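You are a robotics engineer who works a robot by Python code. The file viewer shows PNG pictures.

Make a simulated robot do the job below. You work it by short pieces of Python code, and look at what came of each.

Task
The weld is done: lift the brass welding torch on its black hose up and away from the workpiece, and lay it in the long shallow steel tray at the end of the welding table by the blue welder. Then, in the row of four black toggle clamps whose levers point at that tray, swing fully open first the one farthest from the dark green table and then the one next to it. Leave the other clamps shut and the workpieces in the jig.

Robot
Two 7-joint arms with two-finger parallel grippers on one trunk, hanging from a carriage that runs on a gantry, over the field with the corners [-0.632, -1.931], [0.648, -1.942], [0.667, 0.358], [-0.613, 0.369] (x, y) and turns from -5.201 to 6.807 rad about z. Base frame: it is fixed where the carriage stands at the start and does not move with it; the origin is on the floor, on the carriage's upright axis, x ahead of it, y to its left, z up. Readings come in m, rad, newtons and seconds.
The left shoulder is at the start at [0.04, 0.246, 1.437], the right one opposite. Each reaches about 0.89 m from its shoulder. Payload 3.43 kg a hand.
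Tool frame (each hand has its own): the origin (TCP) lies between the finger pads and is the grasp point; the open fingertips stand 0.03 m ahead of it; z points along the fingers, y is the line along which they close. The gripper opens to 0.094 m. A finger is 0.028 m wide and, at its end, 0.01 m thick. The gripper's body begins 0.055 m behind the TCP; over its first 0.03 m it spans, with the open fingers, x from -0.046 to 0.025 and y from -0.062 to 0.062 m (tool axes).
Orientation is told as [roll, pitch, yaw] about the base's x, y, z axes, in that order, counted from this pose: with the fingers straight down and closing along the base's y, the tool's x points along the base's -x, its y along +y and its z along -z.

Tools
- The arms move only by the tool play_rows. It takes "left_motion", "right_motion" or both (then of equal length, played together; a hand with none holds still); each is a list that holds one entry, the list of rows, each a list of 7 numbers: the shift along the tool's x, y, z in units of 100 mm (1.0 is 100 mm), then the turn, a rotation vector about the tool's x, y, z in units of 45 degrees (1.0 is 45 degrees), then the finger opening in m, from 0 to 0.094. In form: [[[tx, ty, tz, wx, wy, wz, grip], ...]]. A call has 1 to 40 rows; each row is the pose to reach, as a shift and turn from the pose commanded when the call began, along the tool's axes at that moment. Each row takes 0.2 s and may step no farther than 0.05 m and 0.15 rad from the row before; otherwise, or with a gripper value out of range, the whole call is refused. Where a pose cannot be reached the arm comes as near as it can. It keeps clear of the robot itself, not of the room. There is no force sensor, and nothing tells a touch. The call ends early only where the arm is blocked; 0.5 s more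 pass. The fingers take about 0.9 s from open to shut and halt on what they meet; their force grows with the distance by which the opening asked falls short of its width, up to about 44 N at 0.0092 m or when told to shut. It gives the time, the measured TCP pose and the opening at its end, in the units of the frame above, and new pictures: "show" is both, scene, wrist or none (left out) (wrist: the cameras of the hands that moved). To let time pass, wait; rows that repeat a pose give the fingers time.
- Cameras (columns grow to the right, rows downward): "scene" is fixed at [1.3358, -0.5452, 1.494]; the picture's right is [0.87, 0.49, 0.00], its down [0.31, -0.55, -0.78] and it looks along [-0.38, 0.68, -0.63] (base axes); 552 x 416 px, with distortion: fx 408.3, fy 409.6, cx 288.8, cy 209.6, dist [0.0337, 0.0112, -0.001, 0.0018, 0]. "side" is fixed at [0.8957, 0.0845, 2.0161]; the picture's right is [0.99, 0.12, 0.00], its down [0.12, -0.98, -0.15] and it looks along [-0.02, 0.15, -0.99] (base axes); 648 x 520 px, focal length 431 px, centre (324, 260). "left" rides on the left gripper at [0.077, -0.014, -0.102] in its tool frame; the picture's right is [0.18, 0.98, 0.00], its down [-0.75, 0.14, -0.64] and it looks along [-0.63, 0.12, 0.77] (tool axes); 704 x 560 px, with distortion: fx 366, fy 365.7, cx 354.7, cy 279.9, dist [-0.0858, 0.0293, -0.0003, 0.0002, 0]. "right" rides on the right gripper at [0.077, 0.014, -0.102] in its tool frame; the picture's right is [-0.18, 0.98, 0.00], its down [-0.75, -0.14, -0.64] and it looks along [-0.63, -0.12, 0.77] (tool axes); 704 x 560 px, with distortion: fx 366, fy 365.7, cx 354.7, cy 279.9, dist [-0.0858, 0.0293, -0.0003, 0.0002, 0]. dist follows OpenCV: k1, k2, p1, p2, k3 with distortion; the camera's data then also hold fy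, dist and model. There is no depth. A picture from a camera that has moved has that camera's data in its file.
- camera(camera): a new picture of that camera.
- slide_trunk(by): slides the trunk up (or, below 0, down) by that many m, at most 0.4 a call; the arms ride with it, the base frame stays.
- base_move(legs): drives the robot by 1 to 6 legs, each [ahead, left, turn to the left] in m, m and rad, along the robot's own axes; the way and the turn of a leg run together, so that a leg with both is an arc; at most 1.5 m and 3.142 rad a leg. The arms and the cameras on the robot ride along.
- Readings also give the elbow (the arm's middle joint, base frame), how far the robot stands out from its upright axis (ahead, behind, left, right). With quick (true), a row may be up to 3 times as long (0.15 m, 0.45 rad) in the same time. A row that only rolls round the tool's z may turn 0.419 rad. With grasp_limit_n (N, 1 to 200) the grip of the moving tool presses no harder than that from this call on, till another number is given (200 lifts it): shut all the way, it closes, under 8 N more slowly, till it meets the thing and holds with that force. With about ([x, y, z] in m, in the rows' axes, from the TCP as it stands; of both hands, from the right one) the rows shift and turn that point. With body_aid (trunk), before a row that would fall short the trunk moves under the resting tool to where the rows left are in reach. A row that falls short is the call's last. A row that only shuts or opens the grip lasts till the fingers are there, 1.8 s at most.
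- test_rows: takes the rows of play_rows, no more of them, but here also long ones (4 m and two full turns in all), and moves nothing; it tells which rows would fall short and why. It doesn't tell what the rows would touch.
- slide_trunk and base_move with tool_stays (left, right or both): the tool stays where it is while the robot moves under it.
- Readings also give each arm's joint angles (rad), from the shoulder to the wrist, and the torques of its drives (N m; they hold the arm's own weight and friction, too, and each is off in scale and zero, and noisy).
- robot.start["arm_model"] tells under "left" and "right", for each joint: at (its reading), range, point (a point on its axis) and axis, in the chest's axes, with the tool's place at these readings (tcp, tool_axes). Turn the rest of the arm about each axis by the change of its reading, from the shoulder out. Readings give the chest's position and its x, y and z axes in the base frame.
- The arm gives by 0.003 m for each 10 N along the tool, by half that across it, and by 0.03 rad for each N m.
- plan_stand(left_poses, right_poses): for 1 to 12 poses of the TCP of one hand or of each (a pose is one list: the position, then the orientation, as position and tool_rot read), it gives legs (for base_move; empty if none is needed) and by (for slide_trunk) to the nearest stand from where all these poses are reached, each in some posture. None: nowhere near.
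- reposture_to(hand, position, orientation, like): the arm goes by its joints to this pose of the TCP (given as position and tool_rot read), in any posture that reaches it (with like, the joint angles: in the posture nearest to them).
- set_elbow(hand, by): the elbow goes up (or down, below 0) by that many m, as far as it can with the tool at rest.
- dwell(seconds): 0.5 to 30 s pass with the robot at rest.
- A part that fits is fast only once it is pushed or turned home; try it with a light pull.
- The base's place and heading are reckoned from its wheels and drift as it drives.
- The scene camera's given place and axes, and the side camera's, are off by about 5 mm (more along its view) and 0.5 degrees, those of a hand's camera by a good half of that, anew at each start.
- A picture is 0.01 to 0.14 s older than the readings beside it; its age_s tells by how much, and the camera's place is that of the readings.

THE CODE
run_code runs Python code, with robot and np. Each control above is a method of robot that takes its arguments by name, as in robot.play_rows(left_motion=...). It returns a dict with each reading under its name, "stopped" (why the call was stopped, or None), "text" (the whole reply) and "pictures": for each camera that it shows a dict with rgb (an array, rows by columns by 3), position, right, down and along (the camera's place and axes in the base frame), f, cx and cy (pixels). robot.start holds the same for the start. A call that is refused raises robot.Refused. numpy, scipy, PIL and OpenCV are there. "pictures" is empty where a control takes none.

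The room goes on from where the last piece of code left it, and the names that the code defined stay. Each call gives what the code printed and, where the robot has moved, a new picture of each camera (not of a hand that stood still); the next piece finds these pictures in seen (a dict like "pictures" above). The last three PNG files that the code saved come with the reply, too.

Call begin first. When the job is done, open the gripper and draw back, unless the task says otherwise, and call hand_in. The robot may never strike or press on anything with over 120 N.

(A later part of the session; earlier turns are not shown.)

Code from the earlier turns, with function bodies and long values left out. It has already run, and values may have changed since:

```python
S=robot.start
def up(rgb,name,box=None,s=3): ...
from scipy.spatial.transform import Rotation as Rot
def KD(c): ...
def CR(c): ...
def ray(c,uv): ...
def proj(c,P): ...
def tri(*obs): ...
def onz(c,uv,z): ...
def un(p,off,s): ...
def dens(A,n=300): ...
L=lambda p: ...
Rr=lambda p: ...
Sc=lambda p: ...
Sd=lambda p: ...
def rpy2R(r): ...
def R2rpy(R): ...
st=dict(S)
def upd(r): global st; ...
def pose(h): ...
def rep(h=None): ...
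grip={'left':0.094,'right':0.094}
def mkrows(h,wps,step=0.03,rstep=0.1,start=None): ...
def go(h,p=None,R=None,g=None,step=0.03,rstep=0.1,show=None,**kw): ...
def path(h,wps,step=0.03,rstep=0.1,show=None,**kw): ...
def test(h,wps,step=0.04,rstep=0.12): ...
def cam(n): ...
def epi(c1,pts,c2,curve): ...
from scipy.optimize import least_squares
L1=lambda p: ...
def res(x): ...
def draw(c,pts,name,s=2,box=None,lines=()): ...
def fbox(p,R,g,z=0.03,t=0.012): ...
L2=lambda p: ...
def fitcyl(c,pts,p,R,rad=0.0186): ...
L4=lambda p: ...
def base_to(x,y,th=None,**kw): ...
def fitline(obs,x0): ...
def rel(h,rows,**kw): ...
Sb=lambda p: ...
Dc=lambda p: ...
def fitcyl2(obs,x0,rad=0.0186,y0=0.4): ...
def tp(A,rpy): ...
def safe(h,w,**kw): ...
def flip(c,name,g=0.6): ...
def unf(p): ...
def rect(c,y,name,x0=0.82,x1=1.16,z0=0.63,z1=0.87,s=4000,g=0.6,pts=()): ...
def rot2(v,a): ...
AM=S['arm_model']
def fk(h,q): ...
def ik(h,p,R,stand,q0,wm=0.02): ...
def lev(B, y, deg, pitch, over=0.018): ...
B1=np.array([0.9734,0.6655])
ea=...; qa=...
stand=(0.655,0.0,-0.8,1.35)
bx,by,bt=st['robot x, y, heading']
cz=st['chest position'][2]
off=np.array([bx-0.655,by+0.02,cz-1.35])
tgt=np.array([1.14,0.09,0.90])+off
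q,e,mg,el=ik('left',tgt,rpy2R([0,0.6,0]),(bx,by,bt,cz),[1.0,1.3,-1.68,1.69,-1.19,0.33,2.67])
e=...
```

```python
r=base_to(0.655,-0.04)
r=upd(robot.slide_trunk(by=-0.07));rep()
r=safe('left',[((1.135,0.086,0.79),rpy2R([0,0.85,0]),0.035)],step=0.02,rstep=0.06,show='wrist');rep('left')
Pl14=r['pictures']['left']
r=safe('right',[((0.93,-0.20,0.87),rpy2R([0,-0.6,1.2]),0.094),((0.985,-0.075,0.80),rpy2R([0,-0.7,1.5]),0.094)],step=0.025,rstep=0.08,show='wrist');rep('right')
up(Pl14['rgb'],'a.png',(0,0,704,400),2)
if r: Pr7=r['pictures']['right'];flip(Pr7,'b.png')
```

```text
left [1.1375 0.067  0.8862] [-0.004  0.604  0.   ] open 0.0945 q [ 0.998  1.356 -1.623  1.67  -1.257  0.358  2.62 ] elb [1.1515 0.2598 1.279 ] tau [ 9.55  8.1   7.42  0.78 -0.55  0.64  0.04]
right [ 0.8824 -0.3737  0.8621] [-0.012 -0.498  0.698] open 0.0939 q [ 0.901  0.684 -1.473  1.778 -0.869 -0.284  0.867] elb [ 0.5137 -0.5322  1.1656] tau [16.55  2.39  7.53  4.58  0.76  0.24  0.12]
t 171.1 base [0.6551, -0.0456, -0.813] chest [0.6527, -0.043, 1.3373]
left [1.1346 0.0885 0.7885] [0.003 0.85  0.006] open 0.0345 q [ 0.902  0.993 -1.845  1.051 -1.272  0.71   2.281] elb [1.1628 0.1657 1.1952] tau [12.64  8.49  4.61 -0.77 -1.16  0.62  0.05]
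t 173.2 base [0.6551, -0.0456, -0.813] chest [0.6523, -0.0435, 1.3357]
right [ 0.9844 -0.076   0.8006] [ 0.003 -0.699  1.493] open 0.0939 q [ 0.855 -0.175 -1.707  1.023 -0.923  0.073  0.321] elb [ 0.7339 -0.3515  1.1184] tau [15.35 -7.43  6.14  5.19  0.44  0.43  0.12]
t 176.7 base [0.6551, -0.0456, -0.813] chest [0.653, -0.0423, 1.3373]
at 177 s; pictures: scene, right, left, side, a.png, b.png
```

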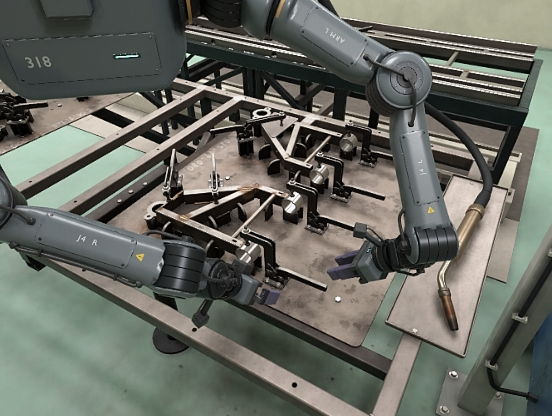

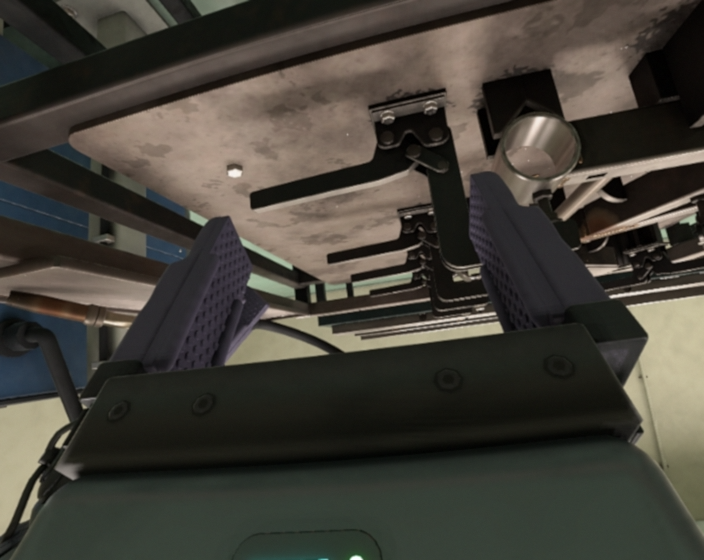

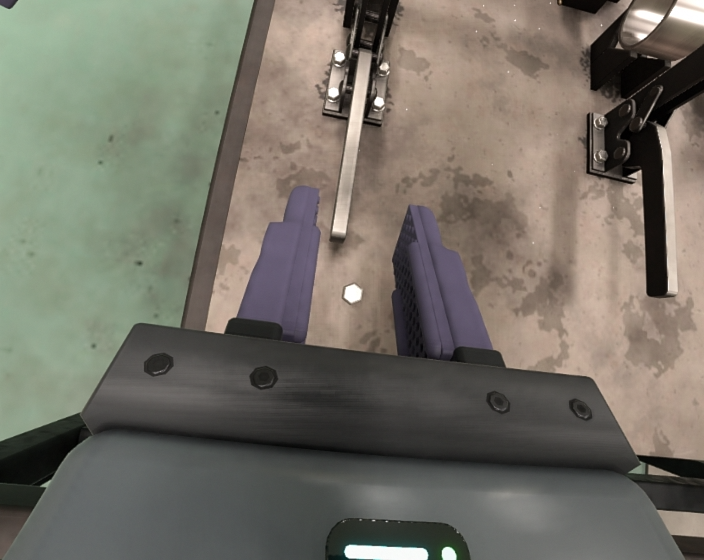

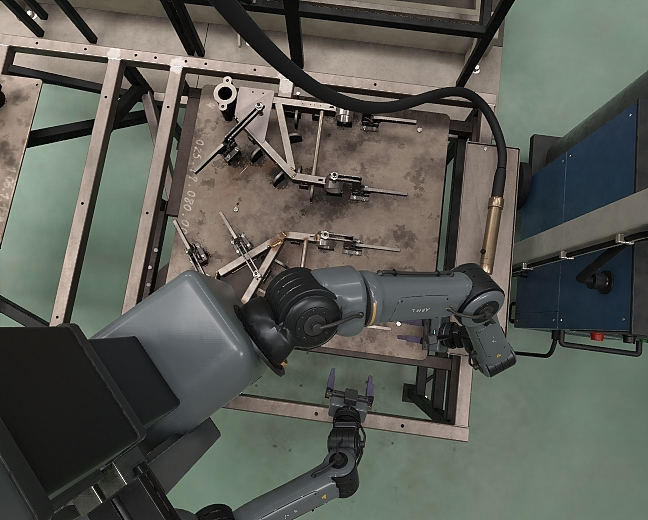

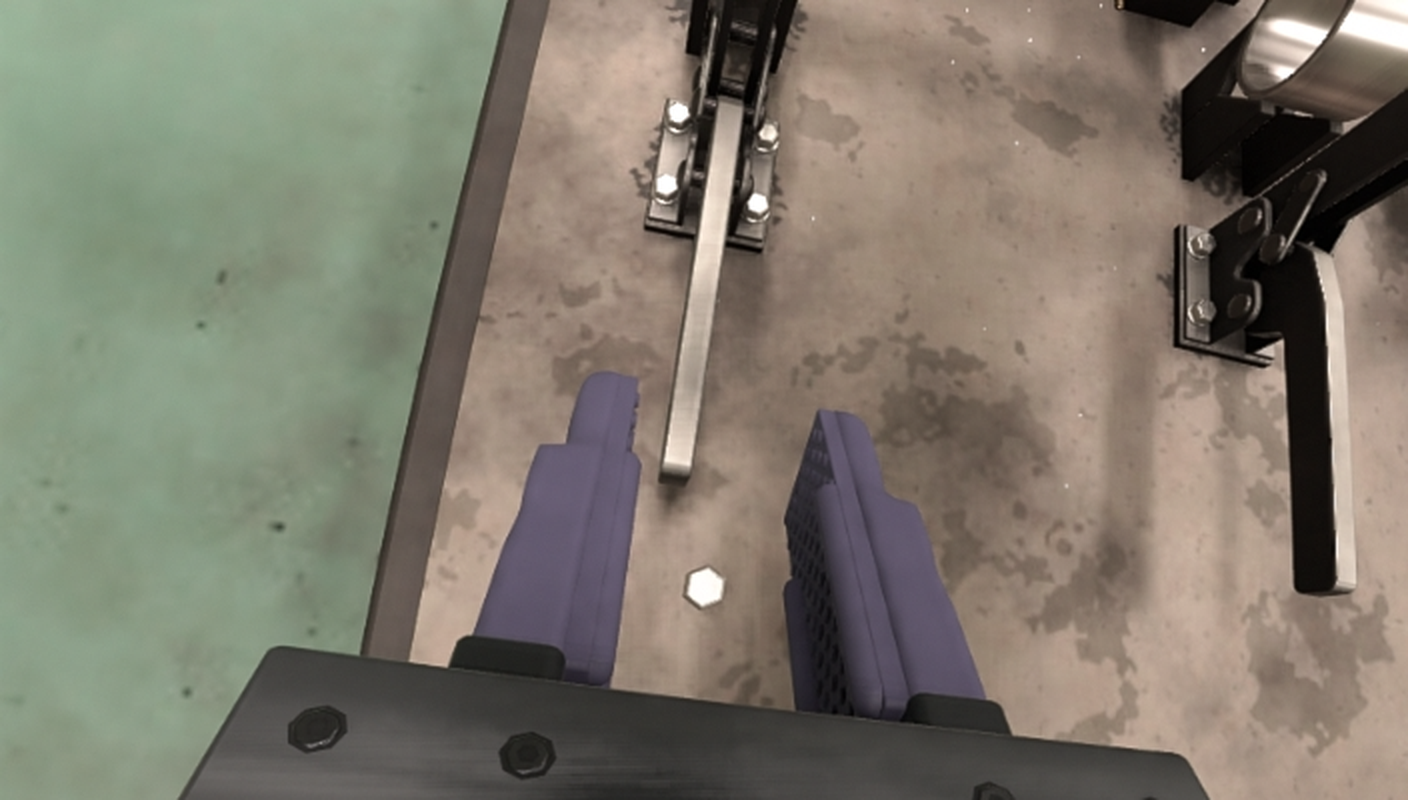

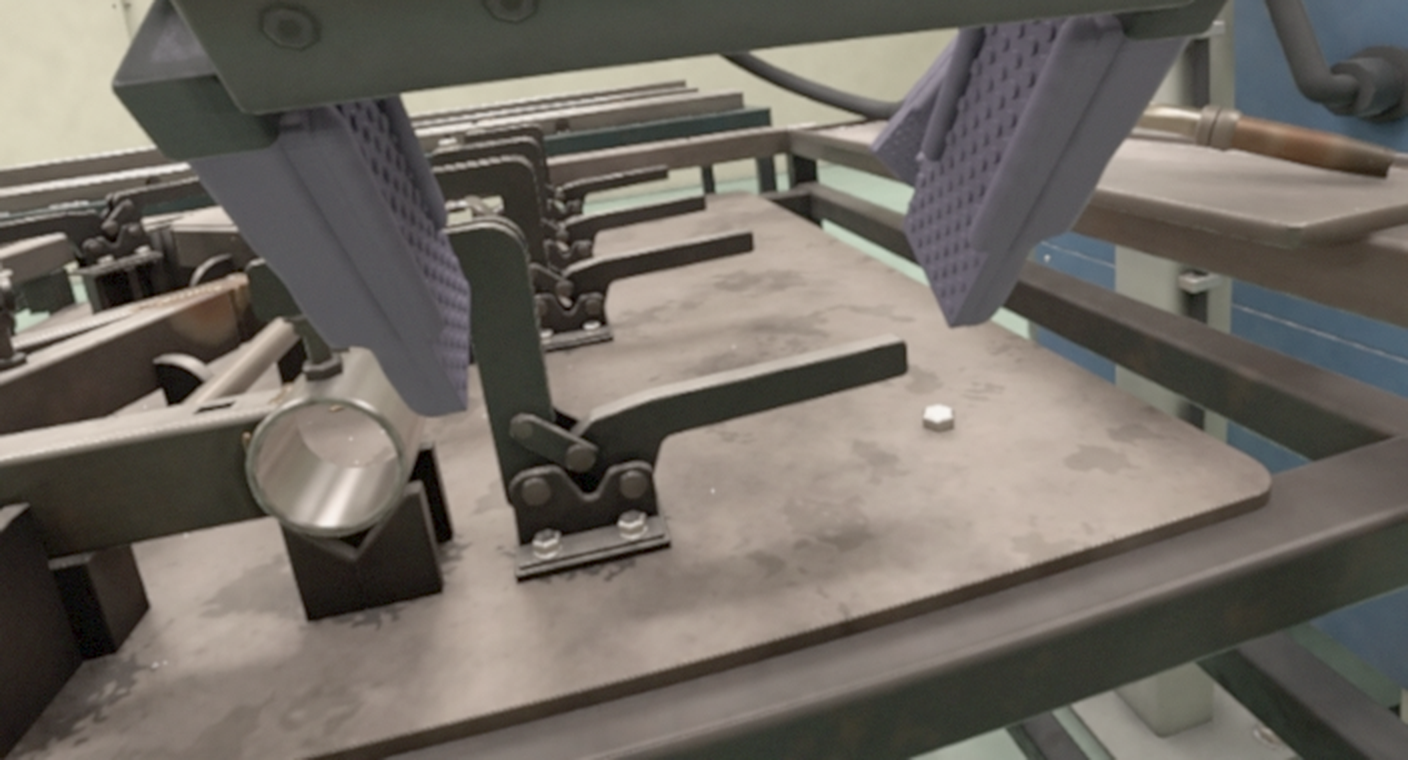

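```python
La=lambda p:(Pl14,un(p,(0,0),2)); Rb=lambda p:(Pr7,unf(p))
print('bolt',tri(La((704,587)),Rb((938,413))))
print('tip near top',tri(La((661,470)),Rb((906,343))))
print('base bolts',tri(La((665,187)),Rb((632,522))),tri(La((678,115)),Rb((546,541))))
for u in[(676,468),(700,300),(729,105)]: print(onz(*La(u),0.698))
def ony(c,uv,y):
    o,d=ray(c,uv);return o+d*(y-o[1])/d[1]
print('B',ony(*Rb((633,486)),0.073),'A',ony(*Rb((536,492)),0.072),'tip',ony(*Rb((906,343)),0.081),ony(*Rb((906,373)),0.081))
```

```text
bolt (array([1.126 , 0.1047, 0.6473]), array([0.0003, 0.0003]))
tip near top (array([1.0993, 0.0811, 0.6987]), array([0.0005, 0.0005]))
base bolts (array([0.9699, 0.0688, 0.6527]), array([0.0002, 0.0002])) (array([0.9353, 0.0694, 0.6526]), array([0.0002, 0.0002]))
[1.0972 0.0858 0.698 ]
[1.0409 0.0861 0.698 ]
[0.9663 0.0866 0.698 ]
B [0.9726 0.073  0.6661] A [0.9348 0.072  0.6733] tip [1.0998 0.081  0.6985] [1.0988 0.081  0.6844]
at 177 s; pictures: none, as the robot has not moved
```

```python
B1=np.array([0.973,0.666]);Y1=0.085
pg,Rg=lev(B1,Y1,0,0.85,0.014)
arc=[(*lev(B1,Y1,d,0.85-0.55*d/55,0.014),0.0) for d in range(5,60,5)]
test('left',[(pg-0.035*Rg[:,2],Rg,0.035),(pg,Rg,0.035)]+arc)
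r=safe('left',[(pg-0.035*Rg[:,2],Rg,0.035)],step=0.015);rep('left')
r=safe('left',[(pg,Rg,0.035)],step=0.01,show='wrist');rep('left');print(pg)
cr=cam('right');rect(cr,0.081,'a.png',x0=0.84,x1=1.18)
```

```text
every row is in reach
left [1.1323 0.0849 0.7311] [-0.01   0.849 -0.012] open 0.0345 q [ 0.817  0.763 -1.965  0.705 -1.208  0.873  2.183] elb [1.1416 0.1113 1.1489] tau [13.12  8.49  2.92 -2.21 -1.25  0.52  0.12]
t 177.9 base [0.6551, -0.0456, -0.813] chest [0.6529, -0.0423, 1.3373]
left [1.1047 0.0839 0.7089] [0.011 0.85  0.009] open 0.0345 q [ 0.742  0.757 -1.881  0.735 -1.162  0.798  2.238] elb [1.1281 0.1166 1.1334] tau [12.81  8.75  2.51 -1.86 -1.29  0.62  0.03]
t 179.2 base [0.6551, -0.0455, -0.813] chest [0.653, -0.0421, 1.3373]
[1.1051 0.085  0.7077]
at 179 s; pictures: scene, left, side, a.png
```

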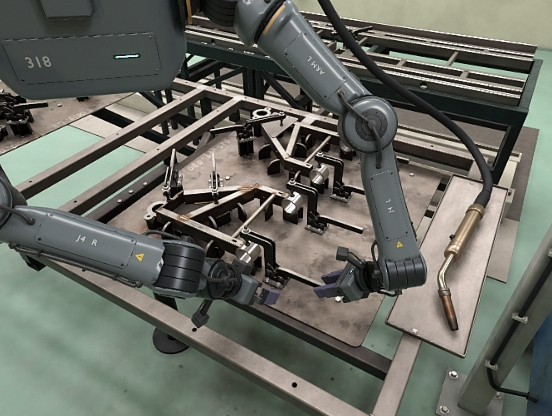

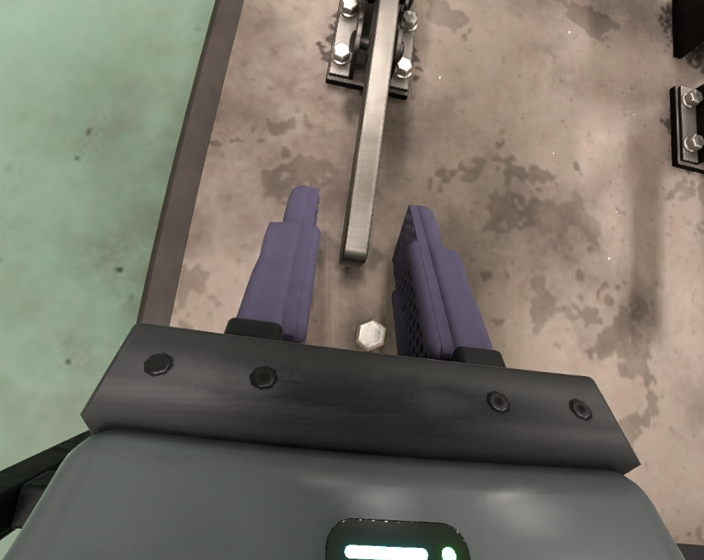

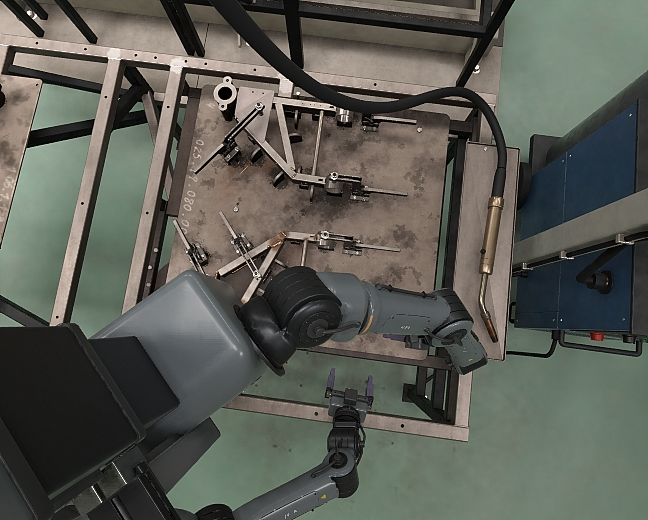

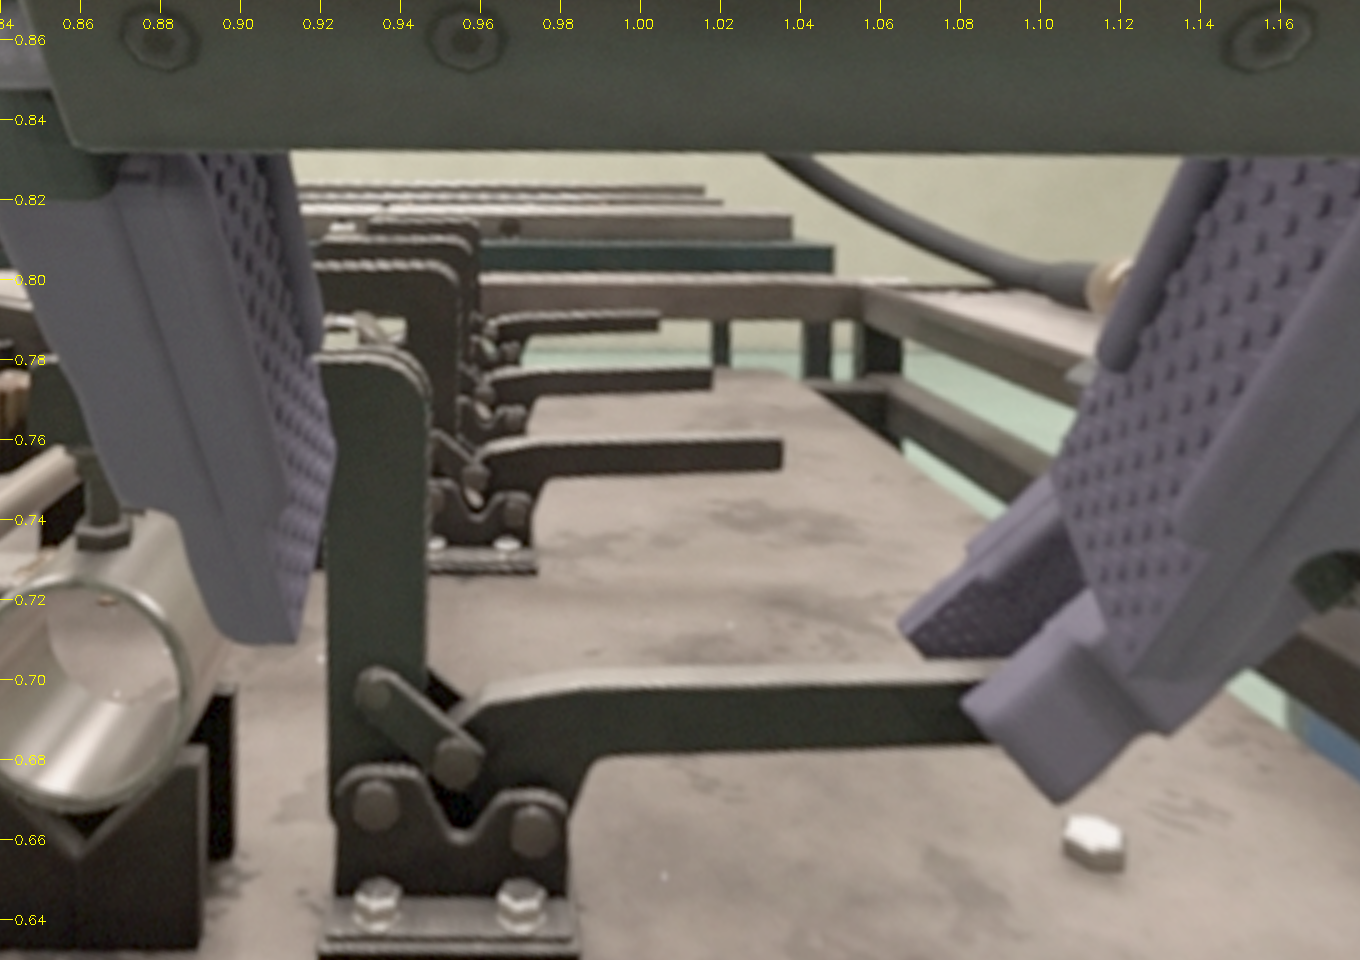

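```python
cmd=(pg,Rg)
def cpath(h,wps,step=0.01,rstep=0.05,**kw):
    global cmd
    rows=mkrows(h,wps,step,rstep,start=cmd)
    r=upd(robot.play_rows(**{h+'_motion':[rows]},**kw));grip[h]=wps[-1][2]
    cmd=(np.array(wps[-1][0]),wps[-1][1])
    p,R=pose(h);print('err',(p-cmd[0]).round(4),Rot.from_matrix(R@cmd[1].T).as_rotvec().round(3),'open',st[h+'_opening'],'tau',st[h+'_joint torques'])
    return r
r=cpath('left',[(pg,Rg,0.0)])
r=cpath('left',[(*lev(B1,Y1,d,0.85-np.radians(d),0.014),0.0) for d in (2,4,6)])
r=cpath('left',[(*lev(B1,Y1,d,0.85-np.radians(d),0.014),0.0) for d in (8,10,12.5,15)],show='wrist');rep('left')
cr=cam('right');rect(cr,0.081,'a.png',x0=0.84,x1=1.18)
```

```text
err [-0.0002 -0.0013  0.0013] [ 0.003  0.001 -0.004] open 0.0097 tau [13.38, 8.95, 2.88, -1.38, -1.19, 0.82, 0.21]
err [-0.0009 -0.0002 -0.0009] [ 0.004 -0.01  -0.005] open 0.0096 tau [12.02, 9.57, 5.43, 2.11, -2.16, 1.95, 0.34]
err [ 0.0009 -0.0009  0.0009] [ 0.002 -0.011 -0.006] open 0.0096 tau [9.8, 9.71, 5.27, 2.17, -1.25, 1.55, 0.24]
left [1.0907 0.0841 0.7413] [ 0.002  0.577 -0.005] open 0.0096 q [ 0.653  1.133 -1.602  1.417 -0.96   0.26   2.552] elb [1.1441 0.2256 1.202 ] tau [ 9.8   9.71  5.27  2.17 -1.25  1.55  0.24]
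t 182.1 base [0.6551, -0.0456, -0.813] chest [0.6531, -0.0422, 1.3372]
at 182 s; pictures: scene, left, side, a.png
```

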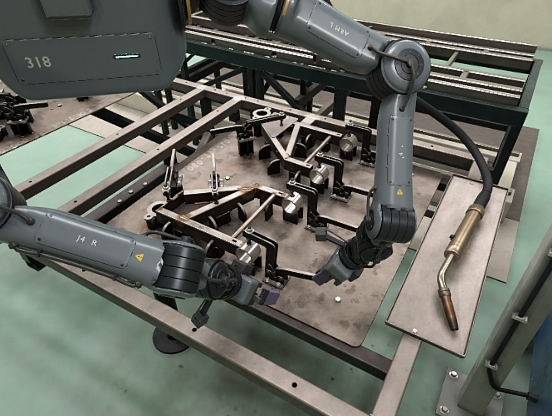

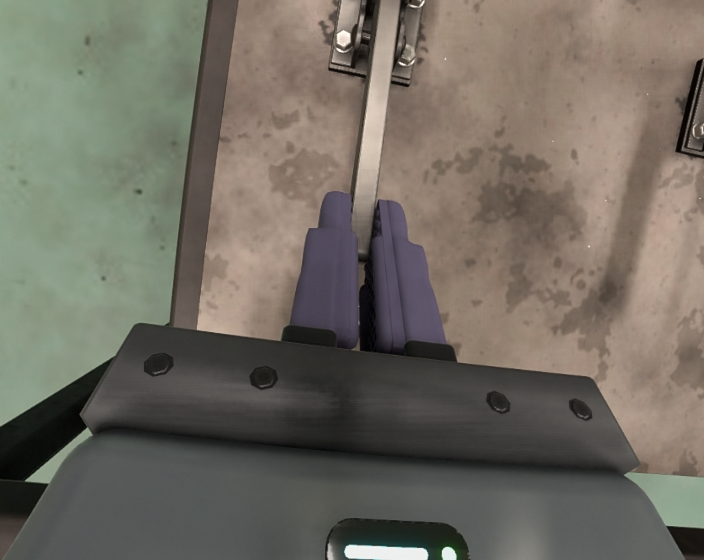

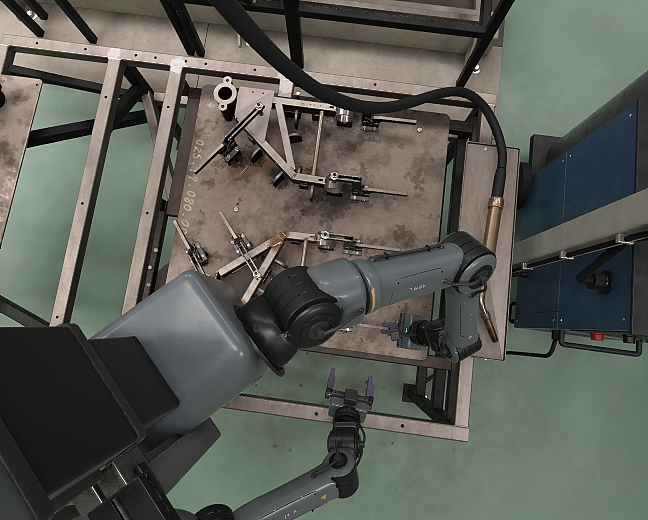

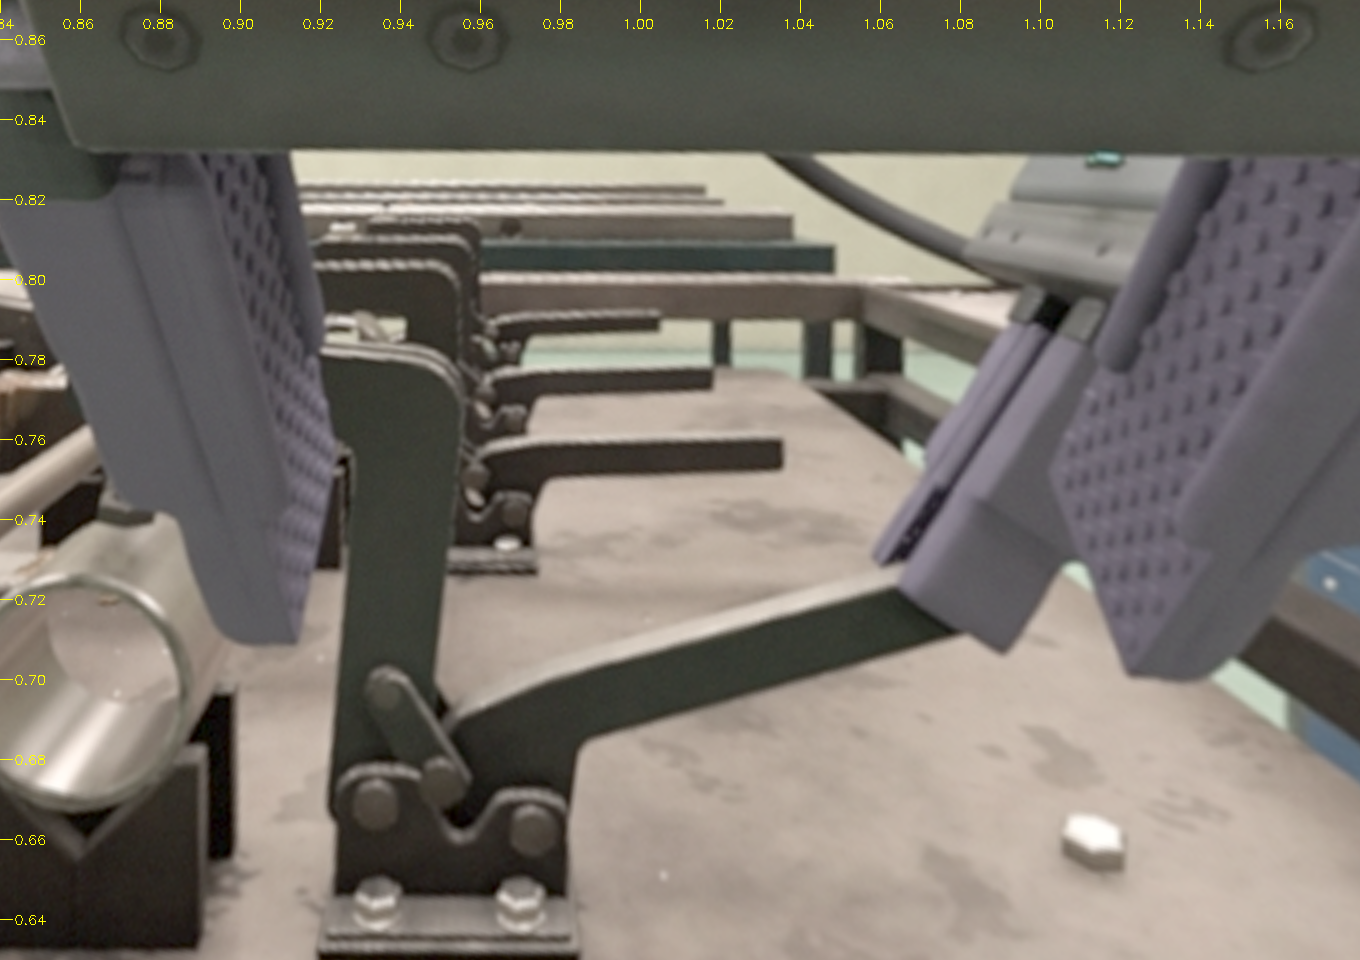

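```python
r=cpath('left',[(*lev(B1,Y1,d,pt,0.014),0.0) for d,pt in ((17.5,0.57),(20,0.55),(22.5,0.54),(25,0.53))],grasp_limit_n=25)
cr=cam('right');rect(cr,0.081,'a.png',x0=0.84,x1=1.18)
r=cpath('left',[(*lev(B1,Y1,d,pt,0.014),0.0) for d,pt in ((27.5,0.52),(30,0.51),(32.5,0.50))],show='wrist');rep('left')
cr=cam('right');rect(cr,0.081,'b.png',x0=0.84,x1=1.18)
```

```text
err [ 0.0013 -0.0001 -0.    ] [ 0.001 -0.017 -0.005] open 0.0098 tau [8.67, 8.89, 5.58, 4.01, -1.18, 2.06, 0.37]
err [ 0.0019 -0.001  -0.0005] [ 0.003 -0.016 -0.006] open 0.0098 tau [7.37, 9.75, 6.14, 4.84, -0.49, 1.8, 0.33]
left [1.0692 0.084  0.7695] [ 0.004  0.484 -0.004] open 0.0098 q [ 0.63   1.257 -1.573  1.677 -0.906  0.093  2.665] elb [1.1402 0.2546 1.2281] tau [ 7.37  9.75  6.14  4.84 -0.49  1.8   0.33]
t 184.3 base [0.6551, -0.0456, -0.813] chest [0.6535, -0.0421, 1.3373]
at 184 s; pictures: scene, left, side, a.png, b.png
```

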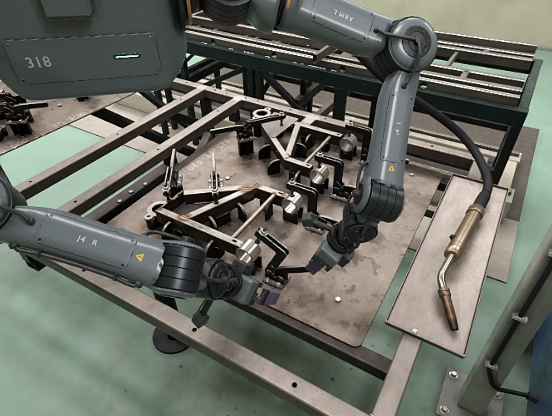

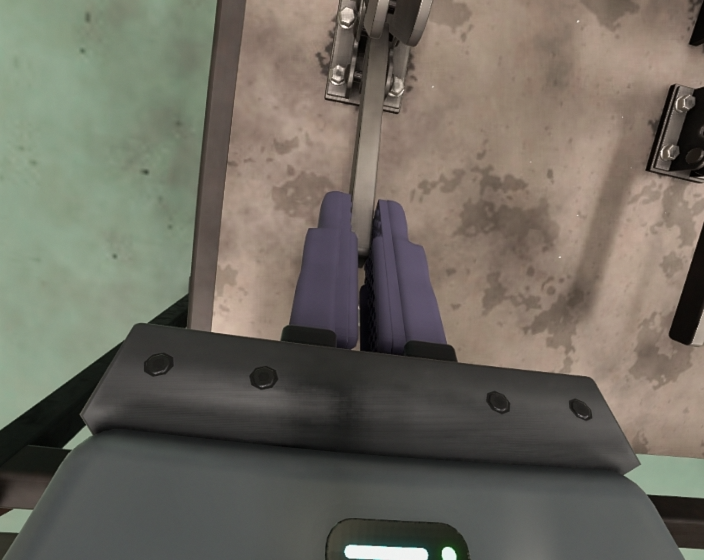

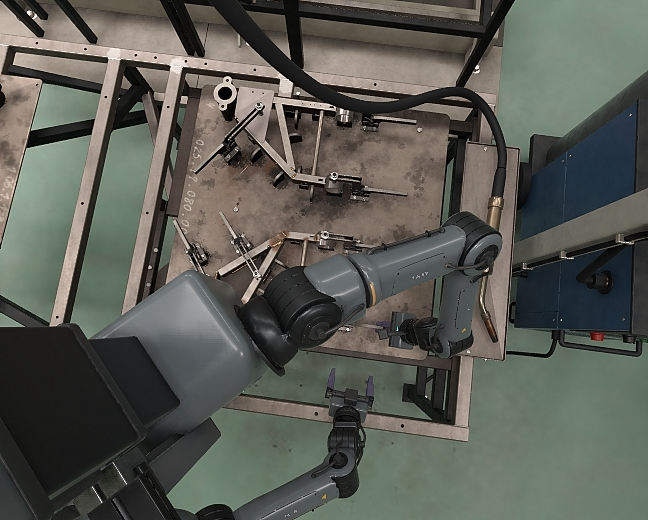

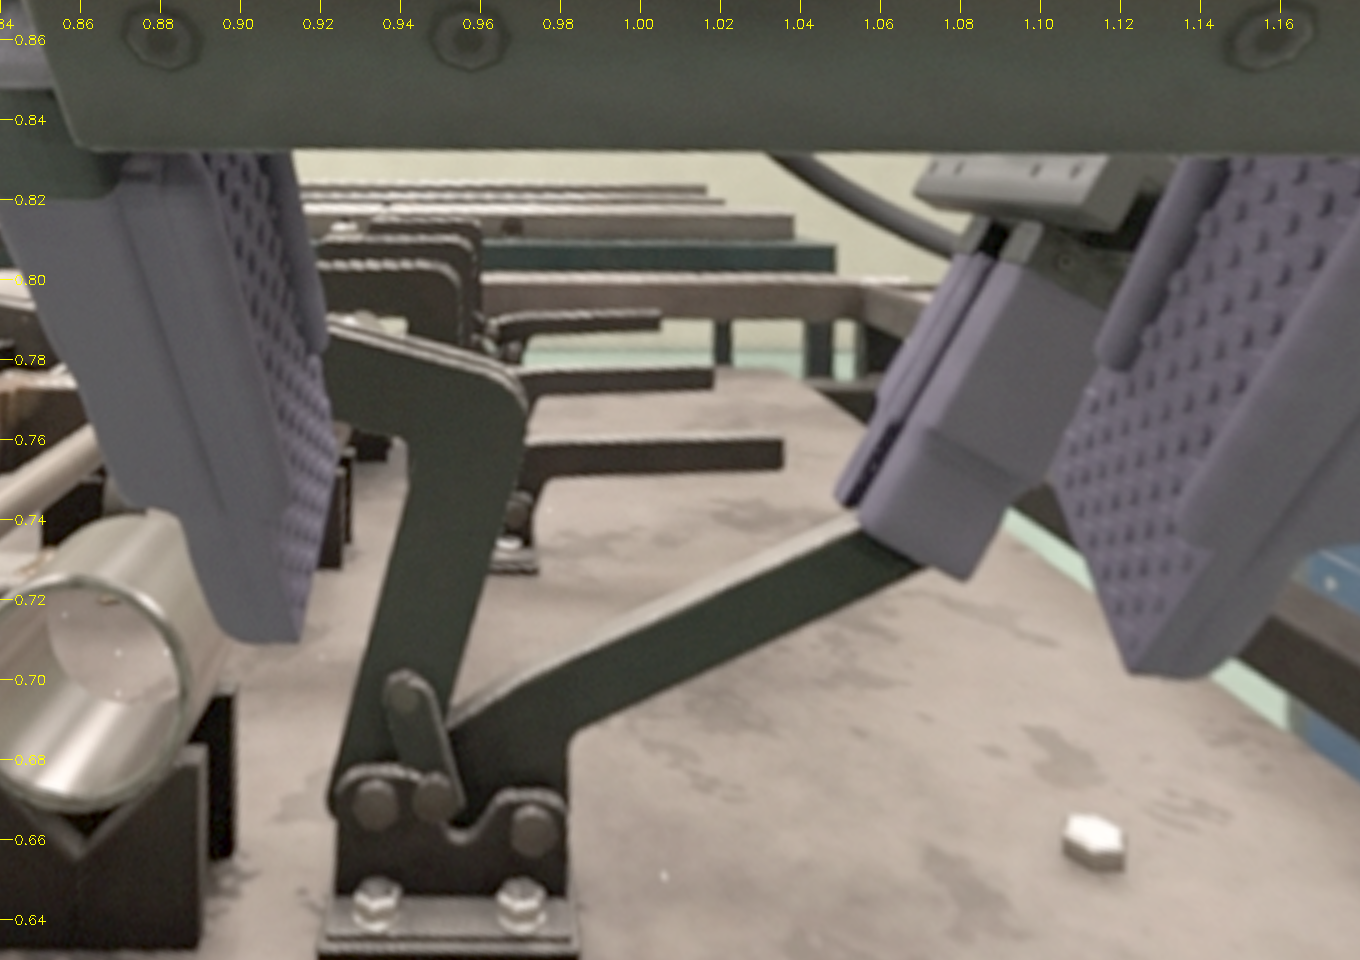

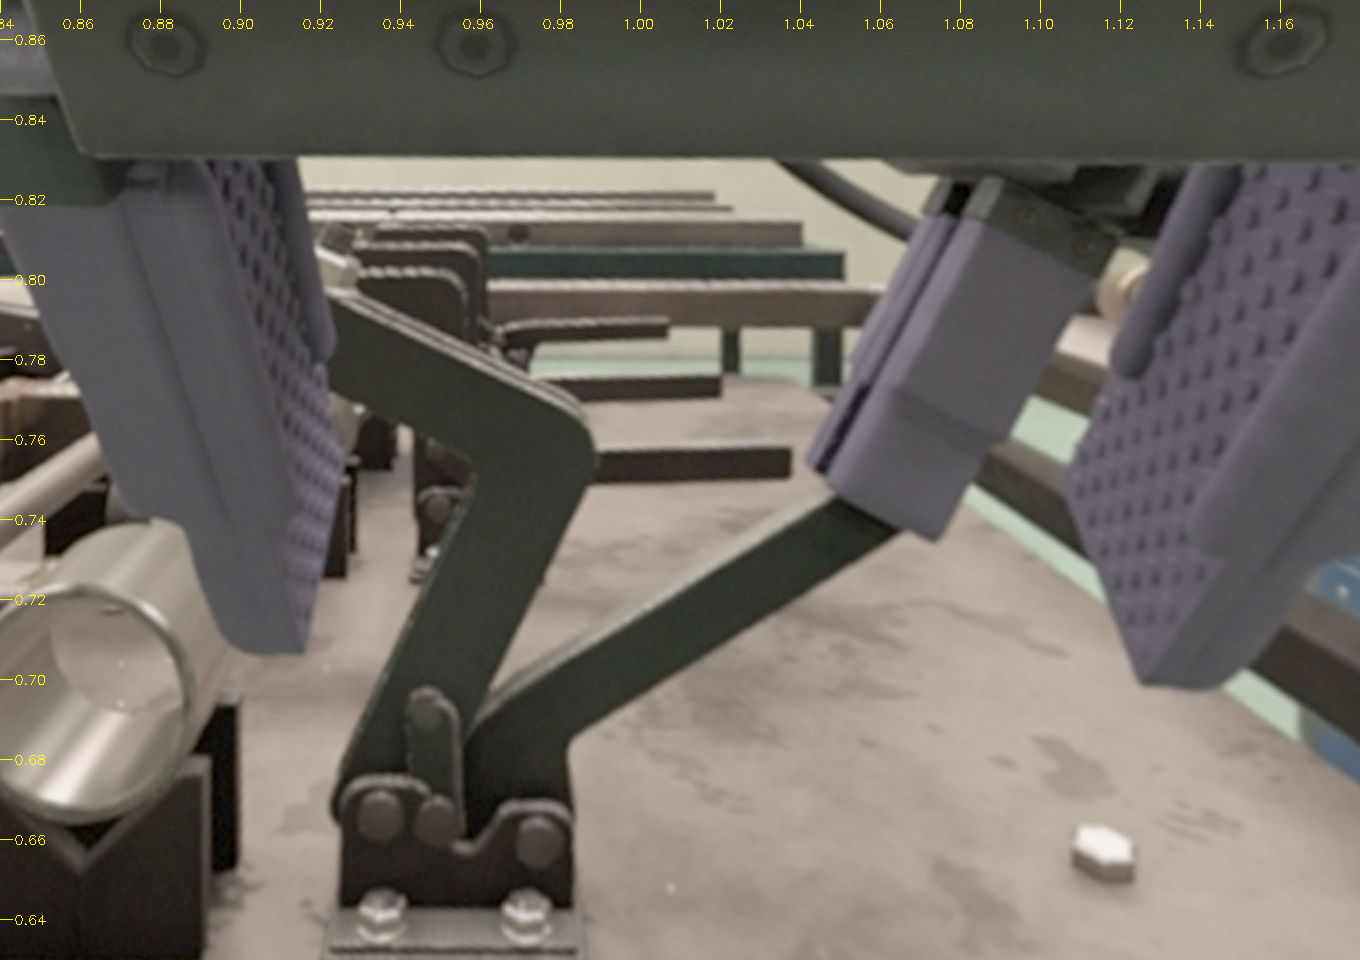

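```python
def tang(deg):
    v=rot2(np.array([0.1126,0.0245]),np.radians(deg));v/=np.linalg.norm(v);return np.array([-v[1],0,v[0]]),np.array([v[0],0,v[1]])
def stepto(B,Y,d,pt,over=0.014):
    r=cpath('left',[(*lev(B,Y,d,pt,over),0.0)],step=0.004)
    t,n=tang(d);e=pose('left')[0]-cmd[0];print('  deg',d,'lag mm',round(-1000*e@t,1),'radial',round(1000*e@n,1));return -e@t
for d in (35.5,38.5,41.5):
    if stepto(B1,Y1,d,0.5)>0.0045: break
cr=cam('right');rect(cr,0.081,'a.png',x0=0.84,x1=1.18)
```

```text
err [ 0.0005 -0.0003  0.    ] [ 0.003 -0.018 -0.008] open 0.0098 tau [7.4, 8.48, 5.72, 4.83, -0.78, 2.14, 0.37]
  deg 35.5 lag mm 0.3 radial 0.4
err [ 0.0008 -0.0014  0.001 ] [ 0.002 -0.018 -0.007] open 0.0098 tau [6.44, 9.14, 5.51, 4.82, -0.73, 2.09, 0.32]
  deg 38.5 lag mm -0.0 radial 1.3
err [ 0.0014 -0.0011 -0.0006] [ 0.003 -0.02  -0.006] open 0.0098 tau [6.0, 9.23, 4.59, 5.43, -0.68, 2.17, 0.33]
  deg 41.5 lag mm 1.5 radial 0.4
at 186 s; pictures: scene, left, side, a.png
```

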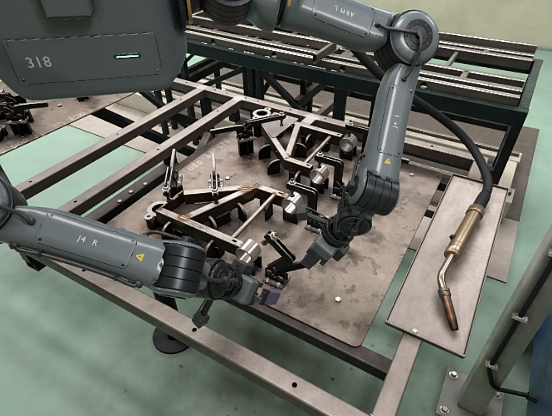

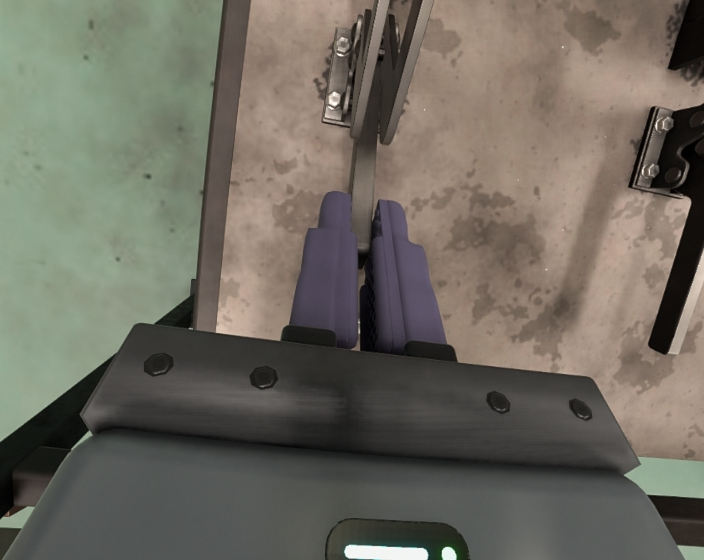

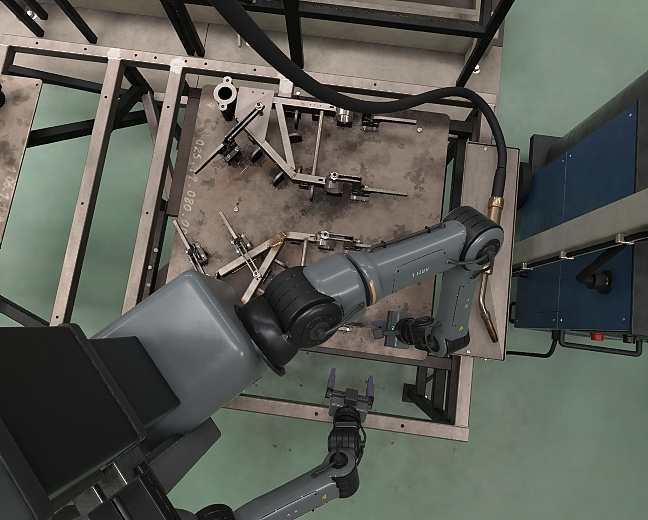

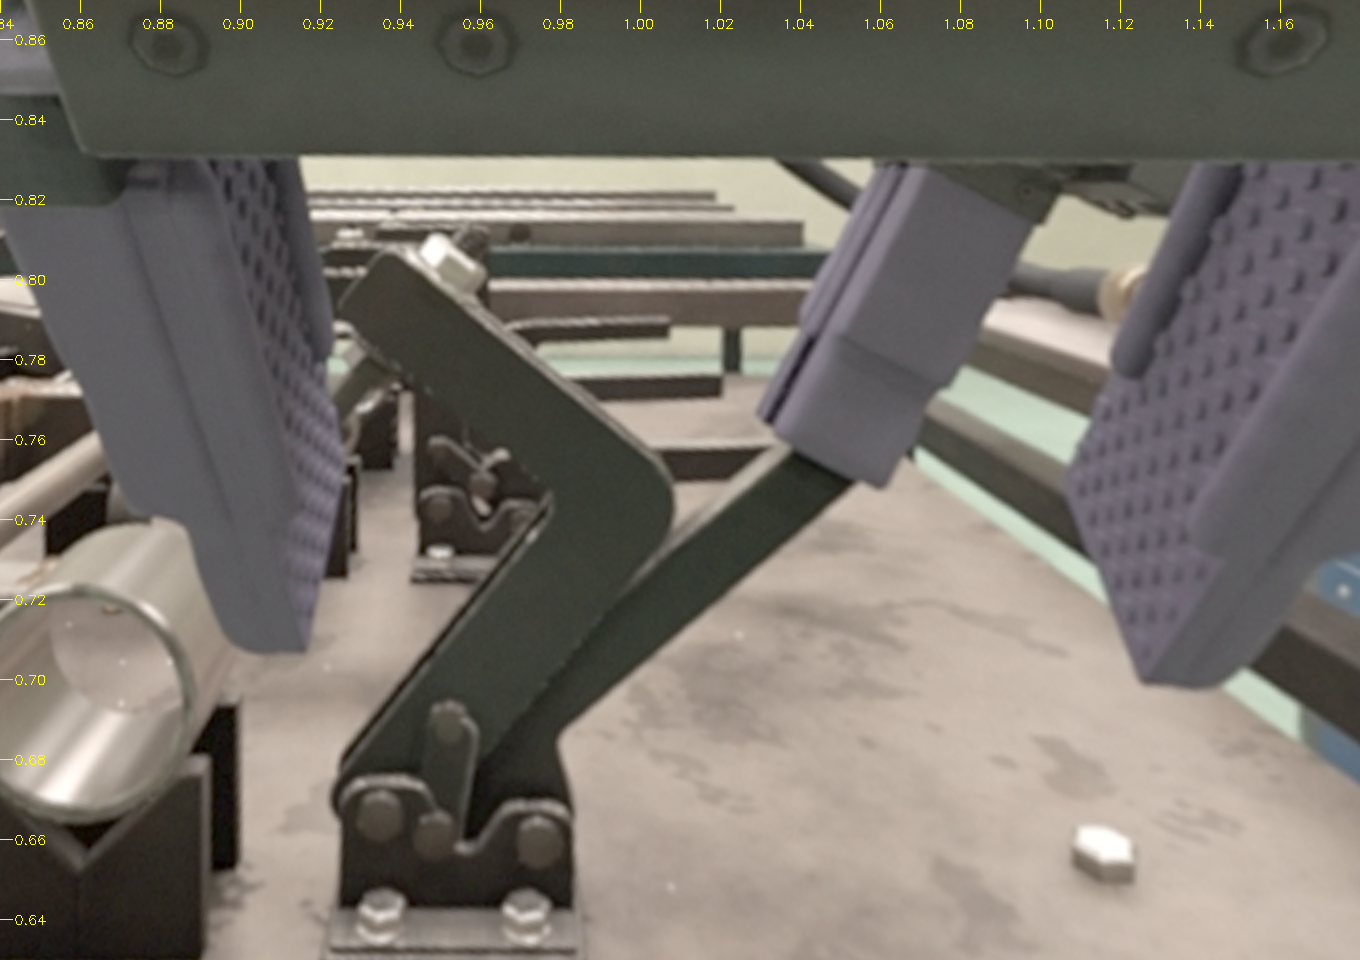

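```python
for d in (44,46.5,49):
    if stepto(B1,Y1,d,0.5)>0.0045: break
cr=cam('right');rect(cr,0.081,'a.png',x0=0.84,x1=1.18)
```

```text
err [ 0.0016 -0.0004  0.0008] [ 0.003 -0.018 -0.006] open 0.0098 tau [6.51, 8.56, 4.78, 4.88, -0.55, 2.11, 0.34]
  deg 44 lag mm 0.8 radial 1.6
err [ 0.0018 -0.0005  0.0013] [ 0.004 -0.019 -0.003] open 0.0098 tau [5.57, 9.08, 5.01, 5.72, -0.36, 1.91, 0.32]
  deg 46.5 lag mm 0.8 radial 2.1
err [ 0.0015 -0.0013  0.0024] [ 0.005 -0.021 -0.006] open 0.0098 tau [5.38, 8.73, 4.84, 5.13, -0.26, 2.02, 0.28]
  deg 49 lag mm 0.1 radial 2.8
at 189 s; pictures: scene, left, side, a.png
```

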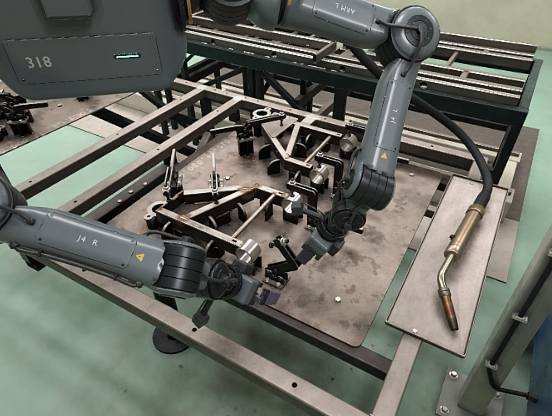

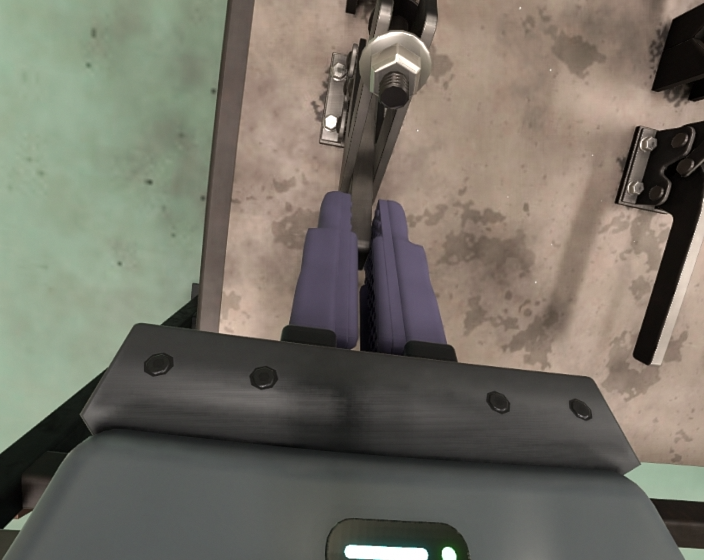

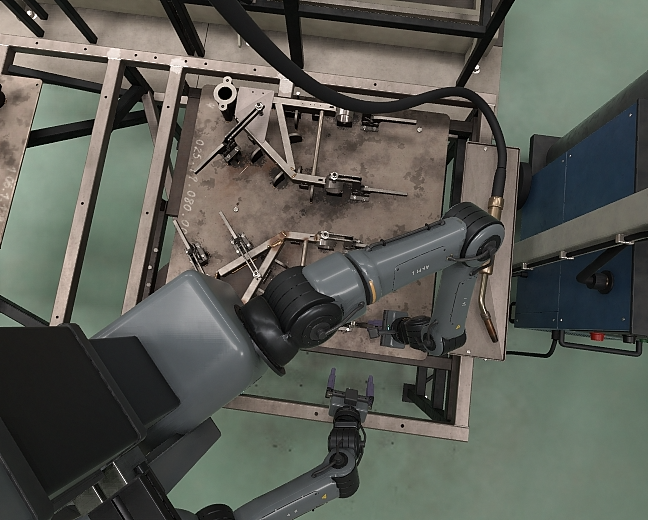

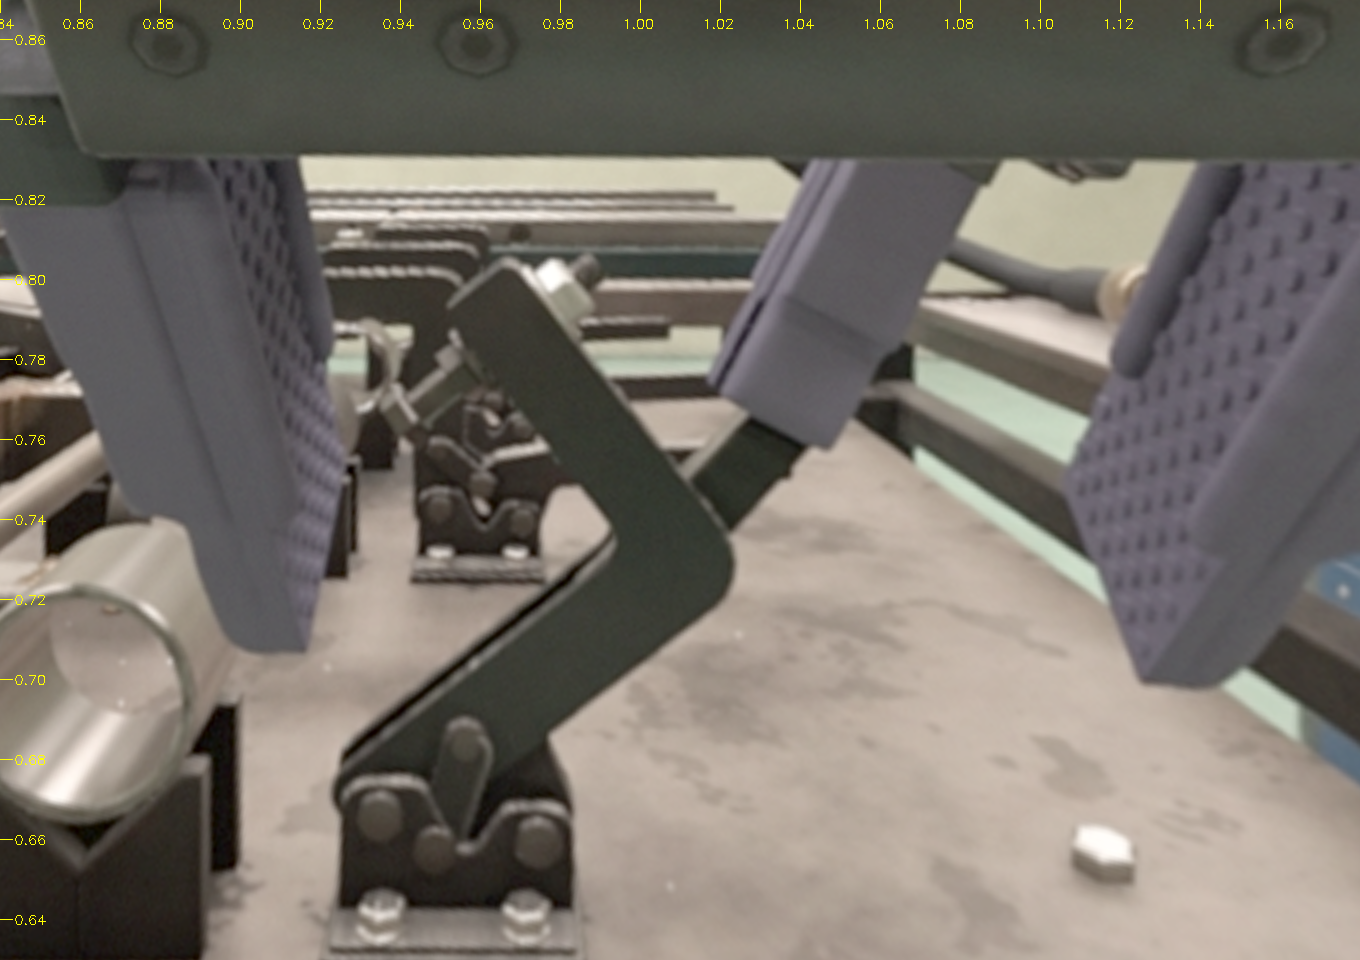

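```python
for d,pt in ((51,0.55),(53,0.6),(55,0.62)):
    if stepto(B1,Y1,d,pt,0.012)>0.004: break
cr=cam('right');rect(cr,0.081,'a.png',x0=0.84,x1=1.18)
```

```text
err [ 0.0004 -0.0009  0.001 ] [ 0.002 -0.02  -0.001] open 0.0098 tau [7.1, 8.91, 5.87, 5.14, -0.58, 1.91, 0.4]
  deg 51 lag mm -0.0 radial 1.0
err [ 0.0007 -0.0017  0.0007] [ 0.003 -0.02  -0.003] open 0.0098 tau [7.01, 9.26, 5.51, 4.46, -0.58, 1.95, 0.37]
  deg 53 lag mm 0.4 radial 0.9
err [ 0.0004 -0.0009  0.0024] [ 0.003 -0.015 -0.001] open 0.0098 tau [7.17, 8.07, 5.33, 4.54, -0.59, 1.97, 0.34]
  deg 55 lag mm -0.5 radial 2.4
at 191 s; pictures: scene, left, side, a.png
```

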